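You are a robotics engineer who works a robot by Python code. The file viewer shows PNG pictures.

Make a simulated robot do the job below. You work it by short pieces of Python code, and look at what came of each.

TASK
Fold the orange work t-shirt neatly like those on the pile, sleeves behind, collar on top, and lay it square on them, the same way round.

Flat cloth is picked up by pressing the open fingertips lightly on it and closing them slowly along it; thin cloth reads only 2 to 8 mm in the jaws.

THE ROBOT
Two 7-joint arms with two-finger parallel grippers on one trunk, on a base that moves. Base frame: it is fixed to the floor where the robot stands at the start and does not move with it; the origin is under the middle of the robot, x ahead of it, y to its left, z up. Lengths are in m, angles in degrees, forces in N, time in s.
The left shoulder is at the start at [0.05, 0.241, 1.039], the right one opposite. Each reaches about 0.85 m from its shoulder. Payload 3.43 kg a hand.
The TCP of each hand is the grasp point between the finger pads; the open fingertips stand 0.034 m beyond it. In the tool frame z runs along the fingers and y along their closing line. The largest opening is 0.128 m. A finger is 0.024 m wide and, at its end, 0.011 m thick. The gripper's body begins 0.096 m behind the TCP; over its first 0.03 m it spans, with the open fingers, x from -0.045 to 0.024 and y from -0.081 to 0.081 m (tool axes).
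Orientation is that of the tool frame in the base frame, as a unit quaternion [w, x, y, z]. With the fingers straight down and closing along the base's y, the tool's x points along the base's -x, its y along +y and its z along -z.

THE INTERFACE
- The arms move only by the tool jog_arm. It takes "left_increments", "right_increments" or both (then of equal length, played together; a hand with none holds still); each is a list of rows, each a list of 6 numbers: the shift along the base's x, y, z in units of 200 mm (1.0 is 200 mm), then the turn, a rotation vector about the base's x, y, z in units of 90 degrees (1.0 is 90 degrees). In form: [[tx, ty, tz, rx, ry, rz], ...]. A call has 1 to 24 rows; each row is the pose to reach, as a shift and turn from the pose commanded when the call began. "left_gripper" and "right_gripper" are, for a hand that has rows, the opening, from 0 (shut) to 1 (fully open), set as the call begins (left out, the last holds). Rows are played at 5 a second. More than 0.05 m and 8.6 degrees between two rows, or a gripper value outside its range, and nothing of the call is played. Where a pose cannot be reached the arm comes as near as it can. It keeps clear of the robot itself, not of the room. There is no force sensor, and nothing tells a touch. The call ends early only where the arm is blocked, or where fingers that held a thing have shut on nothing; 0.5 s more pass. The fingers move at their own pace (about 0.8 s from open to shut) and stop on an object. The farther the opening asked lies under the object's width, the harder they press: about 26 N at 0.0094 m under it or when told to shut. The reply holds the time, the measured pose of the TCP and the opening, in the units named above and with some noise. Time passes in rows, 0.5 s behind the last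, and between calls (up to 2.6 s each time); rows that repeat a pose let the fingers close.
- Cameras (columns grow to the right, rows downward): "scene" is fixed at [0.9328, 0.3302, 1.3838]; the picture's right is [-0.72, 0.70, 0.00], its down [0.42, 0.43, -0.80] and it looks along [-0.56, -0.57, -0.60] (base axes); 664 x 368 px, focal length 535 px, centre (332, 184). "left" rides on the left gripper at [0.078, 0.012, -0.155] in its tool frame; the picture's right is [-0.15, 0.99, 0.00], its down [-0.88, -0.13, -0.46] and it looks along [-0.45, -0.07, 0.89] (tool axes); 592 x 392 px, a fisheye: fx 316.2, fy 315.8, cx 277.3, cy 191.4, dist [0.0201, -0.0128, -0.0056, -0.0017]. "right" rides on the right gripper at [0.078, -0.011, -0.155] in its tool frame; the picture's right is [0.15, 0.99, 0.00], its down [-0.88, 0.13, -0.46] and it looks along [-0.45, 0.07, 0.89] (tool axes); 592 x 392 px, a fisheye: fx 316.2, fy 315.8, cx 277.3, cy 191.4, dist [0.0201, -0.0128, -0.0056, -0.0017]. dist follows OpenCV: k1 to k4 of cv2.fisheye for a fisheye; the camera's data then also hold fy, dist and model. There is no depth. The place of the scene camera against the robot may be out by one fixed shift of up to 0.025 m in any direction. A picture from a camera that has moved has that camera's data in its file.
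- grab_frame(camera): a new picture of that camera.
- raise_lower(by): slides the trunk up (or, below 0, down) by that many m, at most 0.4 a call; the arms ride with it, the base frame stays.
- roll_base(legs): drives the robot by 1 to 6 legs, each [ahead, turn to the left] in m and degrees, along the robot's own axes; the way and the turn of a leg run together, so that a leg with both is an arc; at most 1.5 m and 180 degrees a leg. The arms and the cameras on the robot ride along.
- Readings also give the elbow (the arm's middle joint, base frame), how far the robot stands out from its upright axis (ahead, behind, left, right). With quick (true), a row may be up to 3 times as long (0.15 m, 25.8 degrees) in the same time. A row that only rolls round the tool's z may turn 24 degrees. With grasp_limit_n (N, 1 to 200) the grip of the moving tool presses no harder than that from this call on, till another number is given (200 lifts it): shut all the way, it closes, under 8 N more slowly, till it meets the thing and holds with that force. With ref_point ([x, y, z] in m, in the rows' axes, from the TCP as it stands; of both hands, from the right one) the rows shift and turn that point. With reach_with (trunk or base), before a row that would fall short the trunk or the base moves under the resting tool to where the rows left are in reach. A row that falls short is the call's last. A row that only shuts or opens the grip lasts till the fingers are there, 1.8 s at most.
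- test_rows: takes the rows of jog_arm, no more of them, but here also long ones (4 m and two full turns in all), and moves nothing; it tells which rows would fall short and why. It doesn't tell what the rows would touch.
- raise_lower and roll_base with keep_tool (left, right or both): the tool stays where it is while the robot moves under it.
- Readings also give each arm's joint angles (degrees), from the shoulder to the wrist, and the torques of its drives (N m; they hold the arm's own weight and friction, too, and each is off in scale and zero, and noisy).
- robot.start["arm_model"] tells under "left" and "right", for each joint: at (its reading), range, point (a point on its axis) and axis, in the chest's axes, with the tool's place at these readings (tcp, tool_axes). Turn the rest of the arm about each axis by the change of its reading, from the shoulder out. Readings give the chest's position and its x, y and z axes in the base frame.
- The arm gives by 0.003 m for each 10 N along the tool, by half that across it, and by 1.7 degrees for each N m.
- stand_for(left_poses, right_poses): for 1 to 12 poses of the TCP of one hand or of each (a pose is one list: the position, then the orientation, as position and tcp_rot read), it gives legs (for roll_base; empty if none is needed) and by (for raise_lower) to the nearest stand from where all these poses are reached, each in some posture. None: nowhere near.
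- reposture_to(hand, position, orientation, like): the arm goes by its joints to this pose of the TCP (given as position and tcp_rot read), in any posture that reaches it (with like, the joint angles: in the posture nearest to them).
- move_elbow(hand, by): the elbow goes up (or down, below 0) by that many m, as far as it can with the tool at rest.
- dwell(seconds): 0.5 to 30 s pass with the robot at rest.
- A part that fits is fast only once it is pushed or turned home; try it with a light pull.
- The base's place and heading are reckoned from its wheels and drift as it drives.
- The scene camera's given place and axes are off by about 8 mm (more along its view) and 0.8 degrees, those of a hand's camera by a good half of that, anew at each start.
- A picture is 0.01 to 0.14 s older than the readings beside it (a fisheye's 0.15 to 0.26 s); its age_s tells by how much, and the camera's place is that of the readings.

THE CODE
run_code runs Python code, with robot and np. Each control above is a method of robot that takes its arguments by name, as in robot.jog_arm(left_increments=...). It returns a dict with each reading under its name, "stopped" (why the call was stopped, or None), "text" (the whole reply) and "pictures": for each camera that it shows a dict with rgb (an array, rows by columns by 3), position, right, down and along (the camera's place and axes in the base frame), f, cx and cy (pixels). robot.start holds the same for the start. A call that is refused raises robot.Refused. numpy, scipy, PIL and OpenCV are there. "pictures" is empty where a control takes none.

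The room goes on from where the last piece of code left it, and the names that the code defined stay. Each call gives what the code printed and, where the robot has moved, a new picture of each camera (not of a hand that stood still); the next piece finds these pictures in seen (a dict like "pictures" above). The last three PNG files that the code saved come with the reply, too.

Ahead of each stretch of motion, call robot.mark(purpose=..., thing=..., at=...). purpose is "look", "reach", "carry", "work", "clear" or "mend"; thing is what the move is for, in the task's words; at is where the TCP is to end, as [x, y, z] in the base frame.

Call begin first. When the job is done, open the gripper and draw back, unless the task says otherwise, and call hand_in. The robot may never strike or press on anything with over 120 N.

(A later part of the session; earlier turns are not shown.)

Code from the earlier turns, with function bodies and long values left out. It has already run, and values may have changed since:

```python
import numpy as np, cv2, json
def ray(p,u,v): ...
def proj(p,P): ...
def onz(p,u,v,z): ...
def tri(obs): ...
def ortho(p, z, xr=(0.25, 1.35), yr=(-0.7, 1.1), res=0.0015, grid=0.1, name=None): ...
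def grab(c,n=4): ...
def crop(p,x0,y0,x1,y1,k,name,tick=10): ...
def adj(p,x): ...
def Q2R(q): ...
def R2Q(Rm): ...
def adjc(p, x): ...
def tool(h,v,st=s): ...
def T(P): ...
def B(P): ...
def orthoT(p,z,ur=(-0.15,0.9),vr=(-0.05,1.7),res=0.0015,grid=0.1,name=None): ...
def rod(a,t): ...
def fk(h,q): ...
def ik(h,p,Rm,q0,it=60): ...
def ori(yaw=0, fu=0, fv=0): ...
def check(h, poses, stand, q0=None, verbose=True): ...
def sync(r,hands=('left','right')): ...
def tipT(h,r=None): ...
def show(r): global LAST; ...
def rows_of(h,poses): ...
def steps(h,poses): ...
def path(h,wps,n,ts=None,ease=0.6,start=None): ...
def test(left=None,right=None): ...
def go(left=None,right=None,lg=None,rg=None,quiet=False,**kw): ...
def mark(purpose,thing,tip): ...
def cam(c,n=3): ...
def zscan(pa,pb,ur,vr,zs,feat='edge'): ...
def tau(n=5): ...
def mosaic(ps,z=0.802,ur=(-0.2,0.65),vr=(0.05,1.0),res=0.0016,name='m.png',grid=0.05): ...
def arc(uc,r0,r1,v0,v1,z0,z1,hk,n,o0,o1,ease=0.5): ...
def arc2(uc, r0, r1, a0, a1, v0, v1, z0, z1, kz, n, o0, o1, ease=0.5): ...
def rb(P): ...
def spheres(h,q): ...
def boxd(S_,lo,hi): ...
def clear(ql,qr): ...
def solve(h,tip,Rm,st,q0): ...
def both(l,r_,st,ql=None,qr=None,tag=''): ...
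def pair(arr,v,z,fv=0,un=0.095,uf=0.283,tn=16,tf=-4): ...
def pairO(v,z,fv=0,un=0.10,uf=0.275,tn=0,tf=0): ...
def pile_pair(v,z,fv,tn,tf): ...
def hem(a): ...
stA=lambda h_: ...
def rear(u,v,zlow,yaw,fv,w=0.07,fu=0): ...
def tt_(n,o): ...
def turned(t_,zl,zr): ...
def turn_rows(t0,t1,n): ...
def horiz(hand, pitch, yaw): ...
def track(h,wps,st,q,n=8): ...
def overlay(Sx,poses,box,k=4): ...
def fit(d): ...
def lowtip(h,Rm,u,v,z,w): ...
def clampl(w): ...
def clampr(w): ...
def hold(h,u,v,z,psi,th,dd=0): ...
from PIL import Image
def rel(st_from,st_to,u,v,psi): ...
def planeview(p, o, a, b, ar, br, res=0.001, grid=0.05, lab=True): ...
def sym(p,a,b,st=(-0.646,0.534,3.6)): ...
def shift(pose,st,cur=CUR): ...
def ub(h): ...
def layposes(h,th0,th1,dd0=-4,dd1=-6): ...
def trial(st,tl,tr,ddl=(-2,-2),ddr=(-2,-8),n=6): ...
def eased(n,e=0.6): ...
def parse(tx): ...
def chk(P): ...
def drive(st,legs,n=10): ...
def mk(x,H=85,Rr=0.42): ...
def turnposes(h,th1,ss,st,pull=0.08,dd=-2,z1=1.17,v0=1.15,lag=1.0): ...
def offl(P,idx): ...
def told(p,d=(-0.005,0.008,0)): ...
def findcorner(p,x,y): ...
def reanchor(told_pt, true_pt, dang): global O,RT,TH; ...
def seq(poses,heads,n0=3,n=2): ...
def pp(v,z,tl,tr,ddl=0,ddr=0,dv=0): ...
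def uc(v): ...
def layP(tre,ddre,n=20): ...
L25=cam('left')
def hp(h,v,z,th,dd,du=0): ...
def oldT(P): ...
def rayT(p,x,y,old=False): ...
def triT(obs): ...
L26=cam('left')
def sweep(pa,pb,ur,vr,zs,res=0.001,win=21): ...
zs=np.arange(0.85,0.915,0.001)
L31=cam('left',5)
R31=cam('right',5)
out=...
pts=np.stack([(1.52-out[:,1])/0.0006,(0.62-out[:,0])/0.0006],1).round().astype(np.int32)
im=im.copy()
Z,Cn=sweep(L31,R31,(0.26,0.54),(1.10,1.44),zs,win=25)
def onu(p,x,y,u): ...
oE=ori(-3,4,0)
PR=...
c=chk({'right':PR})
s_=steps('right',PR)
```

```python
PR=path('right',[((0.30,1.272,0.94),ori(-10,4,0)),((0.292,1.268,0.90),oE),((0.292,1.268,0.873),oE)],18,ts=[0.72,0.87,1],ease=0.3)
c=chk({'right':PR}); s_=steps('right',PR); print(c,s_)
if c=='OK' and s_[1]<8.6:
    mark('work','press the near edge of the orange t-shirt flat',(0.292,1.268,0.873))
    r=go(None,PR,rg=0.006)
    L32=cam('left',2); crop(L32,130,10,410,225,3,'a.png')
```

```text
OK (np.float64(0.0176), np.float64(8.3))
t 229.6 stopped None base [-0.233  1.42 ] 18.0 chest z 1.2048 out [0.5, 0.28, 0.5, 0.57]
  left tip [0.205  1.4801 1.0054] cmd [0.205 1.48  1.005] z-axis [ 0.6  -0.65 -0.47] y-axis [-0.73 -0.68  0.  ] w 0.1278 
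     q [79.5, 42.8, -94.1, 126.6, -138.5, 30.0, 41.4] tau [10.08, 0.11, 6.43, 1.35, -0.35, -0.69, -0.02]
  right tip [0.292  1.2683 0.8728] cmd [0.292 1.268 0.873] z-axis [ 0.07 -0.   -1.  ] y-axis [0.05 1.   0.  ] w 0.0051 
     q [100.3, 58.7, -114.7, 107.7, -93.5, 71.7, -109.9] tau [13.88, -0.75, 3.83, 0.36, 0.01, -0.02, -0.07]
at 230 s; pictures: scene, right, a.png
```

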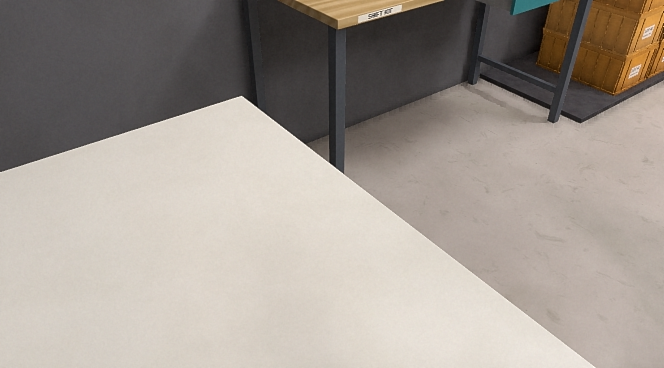

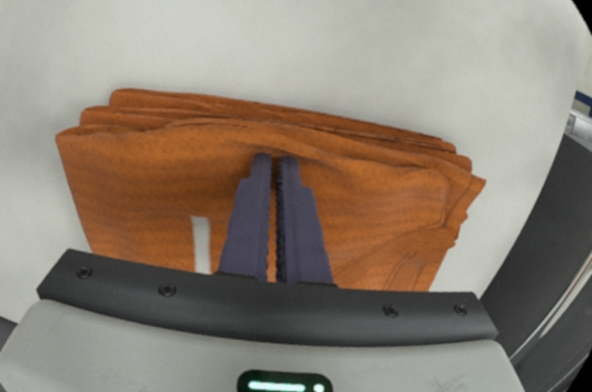

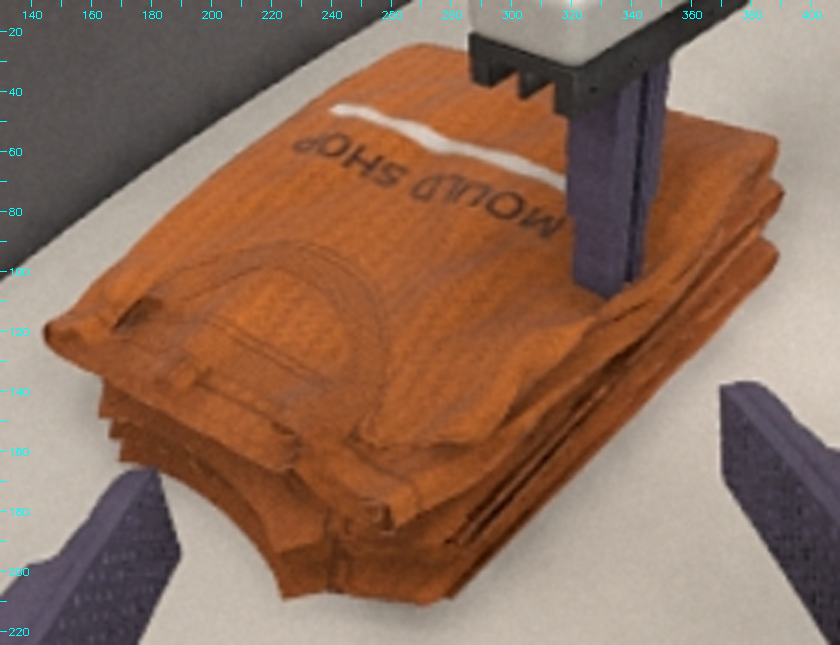

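```python
pts=[((0.290,1.268,0.872),oE)]*5
pts+=path('right',[((0.290,1.268,0.90),oE),((0.29,1.262,1.06),ori(-3,6,0))],8,ts=[0.3,1],start=pts[-1])
c=chk({'right':pts}); print(c,steps('right',pts))
if c=='OK':
    mark('work','smooth the near edge of the orange t-shirt, then lift clear',(0.29,1.262,1.06))
    r=go(None,pts,rg=0.128)
    L33=cam('left',5);R33=cam('right',5); crop(L33,130,10,410,225,5,'a.png'); crop(R33,130,60,450,290,4,'c.png')
    Z,Cn=sweep(L33,R33,(0.26,0.54),(1.10,1.44),zs,win=25)
    print('v   ',np.arange(1.44,1.10,-0.001)[10::25].round(2))
    for i in range(10,Z.shape[0],25): print(round(0.54-i*0.001,2),' '.join(f'{z:.3f}' if c>0.7 else '  .  ' for z,c in zip(Z[i,10::25],Cn[i,10::25])))
```

```text
OK (np.float64(0.0414), np.float64(0.6))
t 233.2 stopped None base [-0.233  1.42 ] 18.0 chest z 1.2033 out [0.5, 0.28, 0.5, 0.57]
  left tip [0.2049 1.48   1.0053] cmd [0.205 1.48  1.005] z-axis [ 0.6  -0.65 -0.47] y-axis [-0.73 -0.68  0.  ] w 0.1278 
     q [79.7, 42.8, -94.0, 126.7, -138.3, 30.1, 41.4] tau [9.82, -0.41, 6.04, 1.68, -0.38, -0.67, -0.02]
  right tip [0.2893 1.2624 1.0609] cmd [0.29  1.262 1.06 ] z-axis [ 0.1  -0.   -0.99] y-axis [0.05 1.   0.  ] w 0.1278 
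     q [121.4, 59.7, -105.9, 106.8, -77.1, 94.2, -113.4] tau [13.04, -3.93, 3.93, -2.31, -0.09, -0.05, -0.07]
v    [1.43 1.41 1.38 1.36 1.33 1.31 1.28 1.26 1.23 1.21 1.18 1.16 1.13 1.11]
0.53   .     .     .   0.877   .     .     .     .   0.880 0.880   .     .     .     .  
0.51   .     .   0.866 0.864   .     .     .     .   0.883 0.883 0.908   .     .   0.869
0.48   .   0.870   .     .   0.868   .     .     .   0.883 0.881 0.874   .     .   0.870
0.46   .     .     .     .   0.870   .     .     .   0.880 0.881   .     .     .     .  
0.43   .     .   0.864   .     .   0.866   .     .   0.874 0.875 0.866   .     .     .  
0.41   .     .   0.862 0.868   .     .   0.885   .   0.878 0.877 0.876   .     .     .  
0.38   .     .     .   0.870   .     .     .     .   0.877 0.878   .     .     .   0.881
0.36   .     .     .   0.915   .     .     .   0.874   .   0.878 0.877   .     .   0.865
0.33   .     .     .     .     .     .   0.878 0.873 0.876 0.881   .     .   0.866   .  
0.31   .     .     .     .     .   0.874 0.878 0.880   .   0.873   .     .   0.868   .  
0.28   .     .   0.875 0.877 0.873 0.875 0.878   .     .   0.873   .   0.860   .   0.870
at 233 s; pictures: scene, right, a.png, c.png
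```

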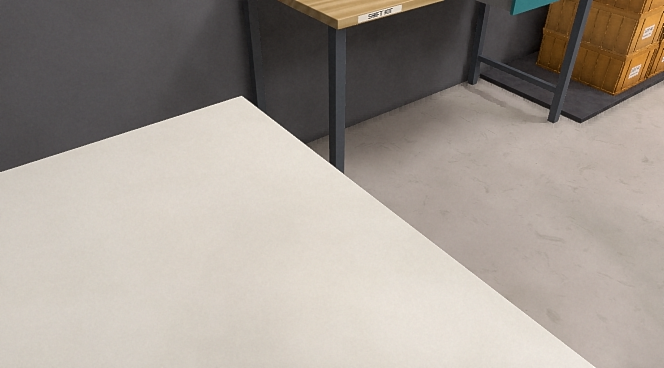

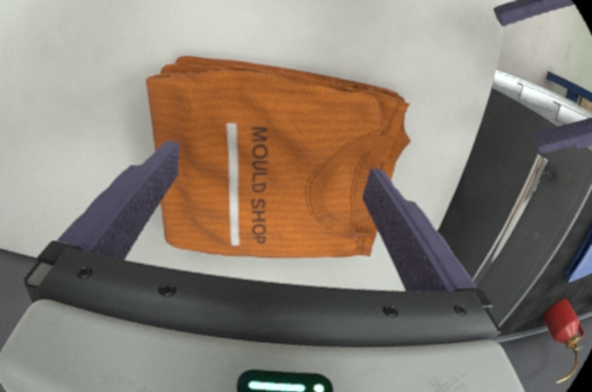

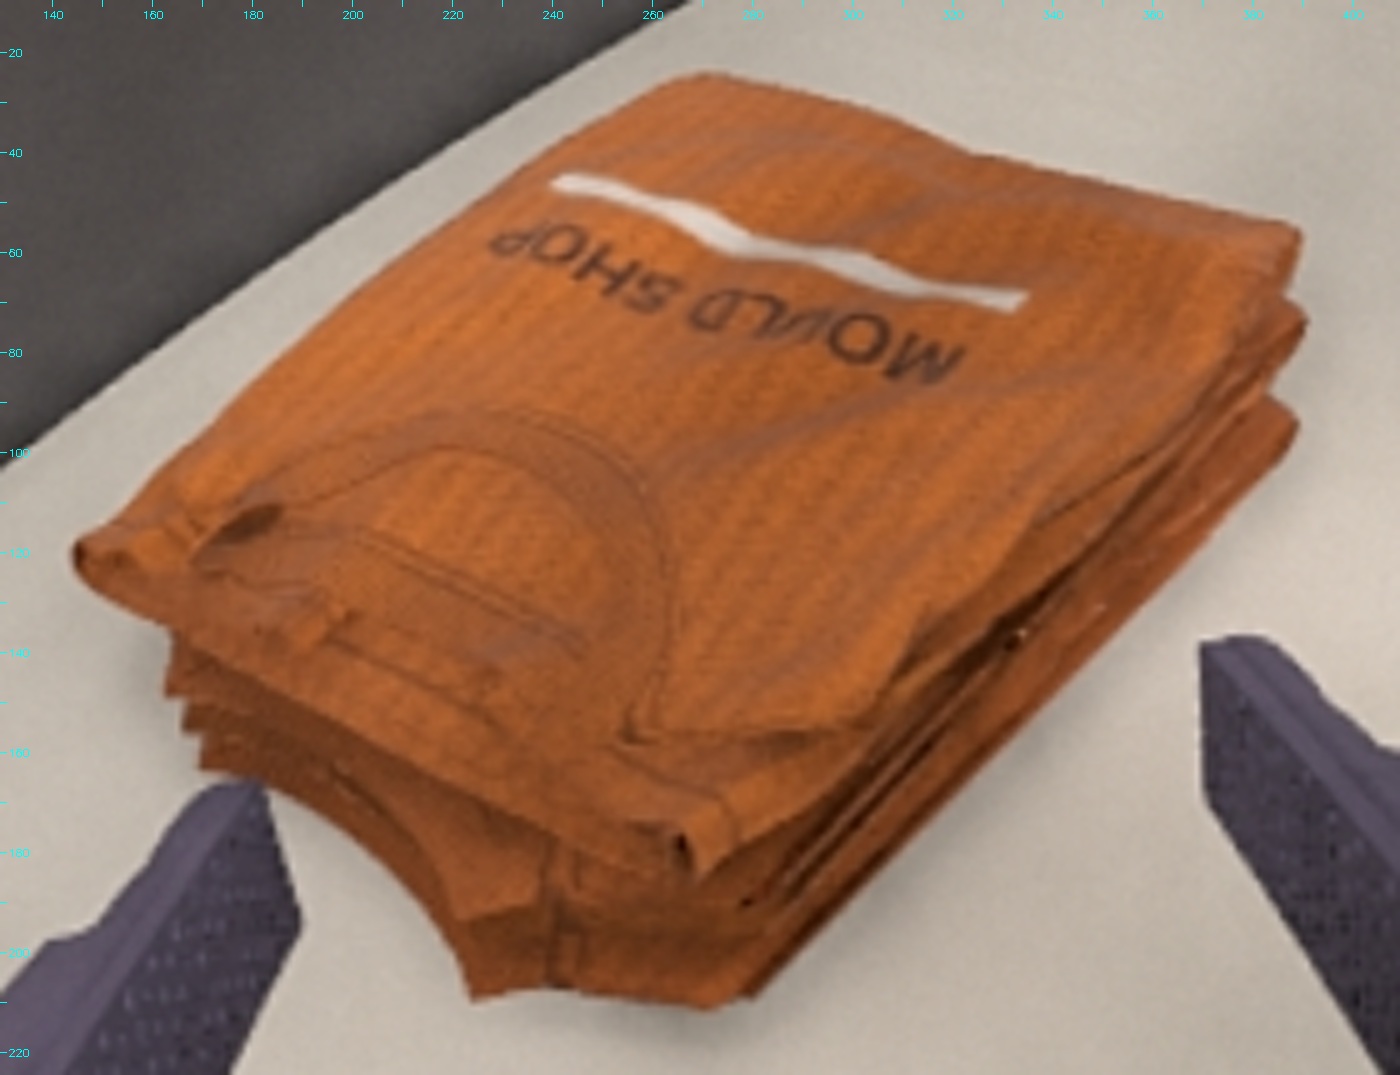

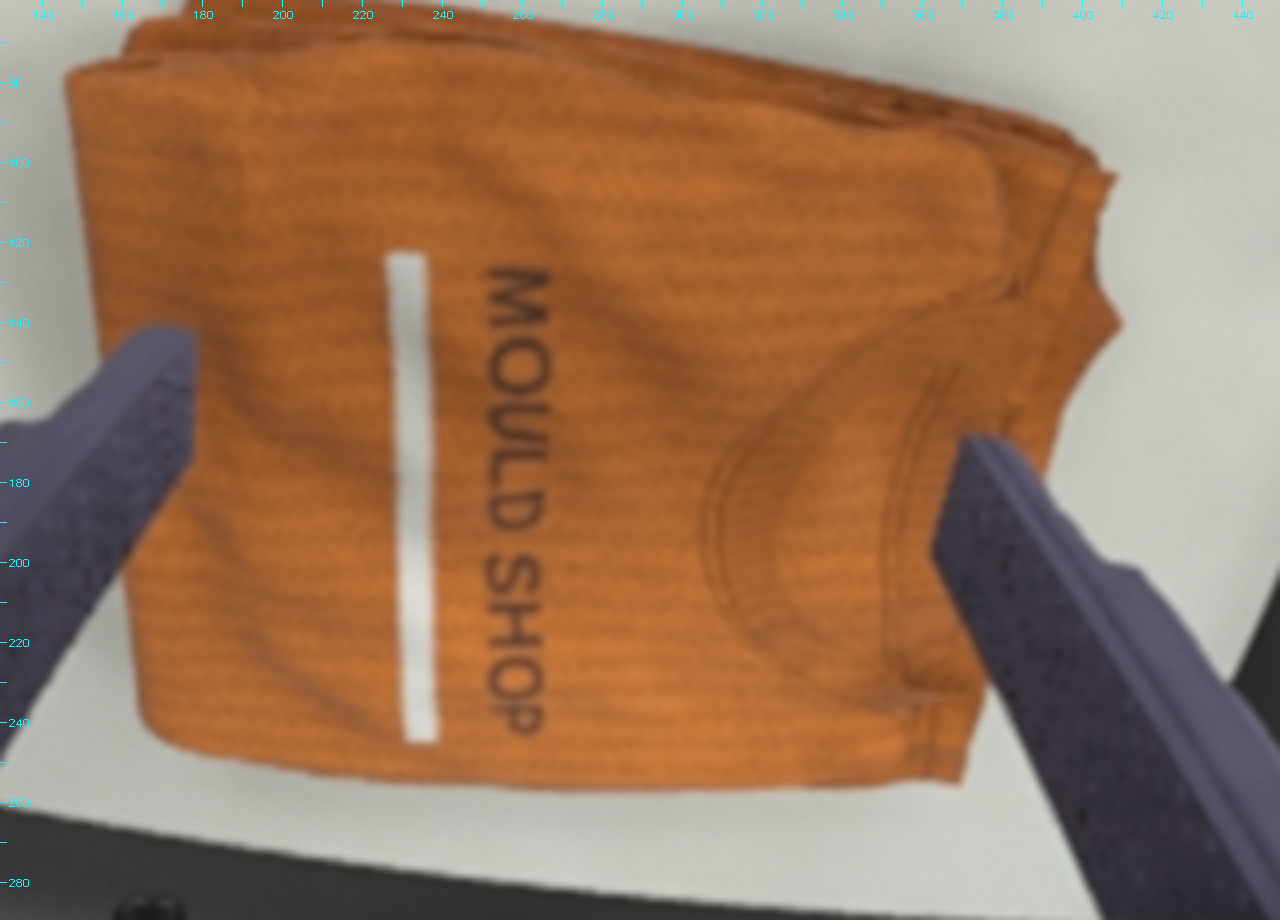

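```python
im=orthoT(R33,0.873,(0.2,0.62),(1.03,1.52),0.0006,0.05).copy(); cv2.polylines(im,[pts_:=np.stack([(1.52-out[:,1])/0.0006,(0.62-out[:,0])/0.0006],1).round().astype(np.int32)],True,(0,0,255),1); Image.fromarray(im).save('b.png')
tt_('bar near',[(L33,334,70),(R33,231,123)]); tt_('bar far',[(L33,240,46),(R33,234.5,245)])
tt_('fold near',[(L33,389,56),(R33,146,79)]); tt_('hem far',[(L33,145,120),(R33,369,255)]); tt_('hem near',[(L33,269,185),(R33,408,103)])
tt_('pile neck tip',[(L33,223,193),(R33,409.5,140)])
```

```text
bar near [0.326 1.21  0.882] [0.0009, 0.0009]
bar far [0.525 1.218 0.88 ] [0.0013, 0.0013]
fold near [0.279 1.097 0.867] [0.0002, 0.0002]
hem far [0.54  1.442 0.866] [0.0019, 0.0019]
hem near [0.278 1.43  0.867] [0.0008, 0.0008]
pile neck tip [0.339 1.46  0.838] [0.0013, 0.0013]
at 233 s; pictures: b.png
```

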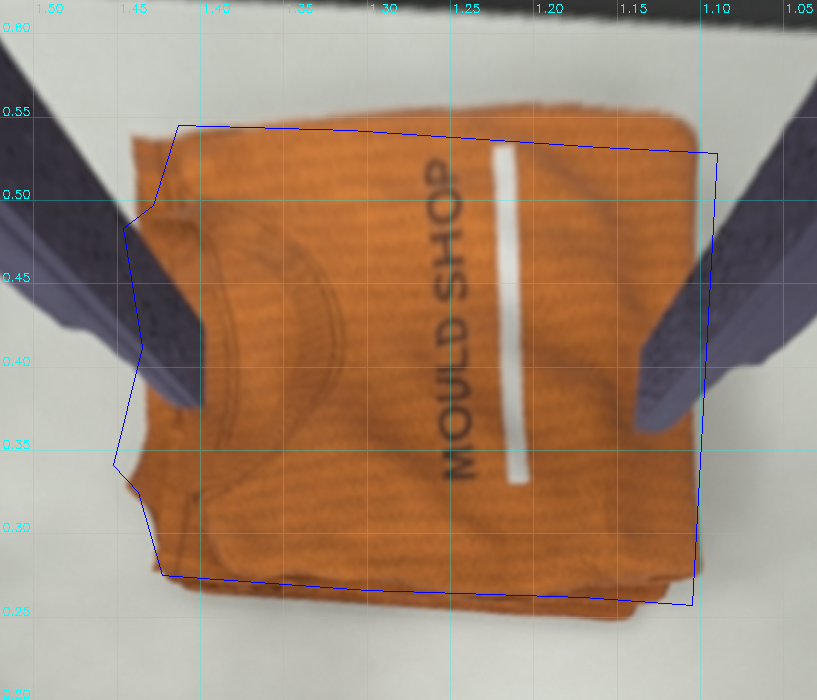

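Request:
hand_in()

```text
Handed in.
```

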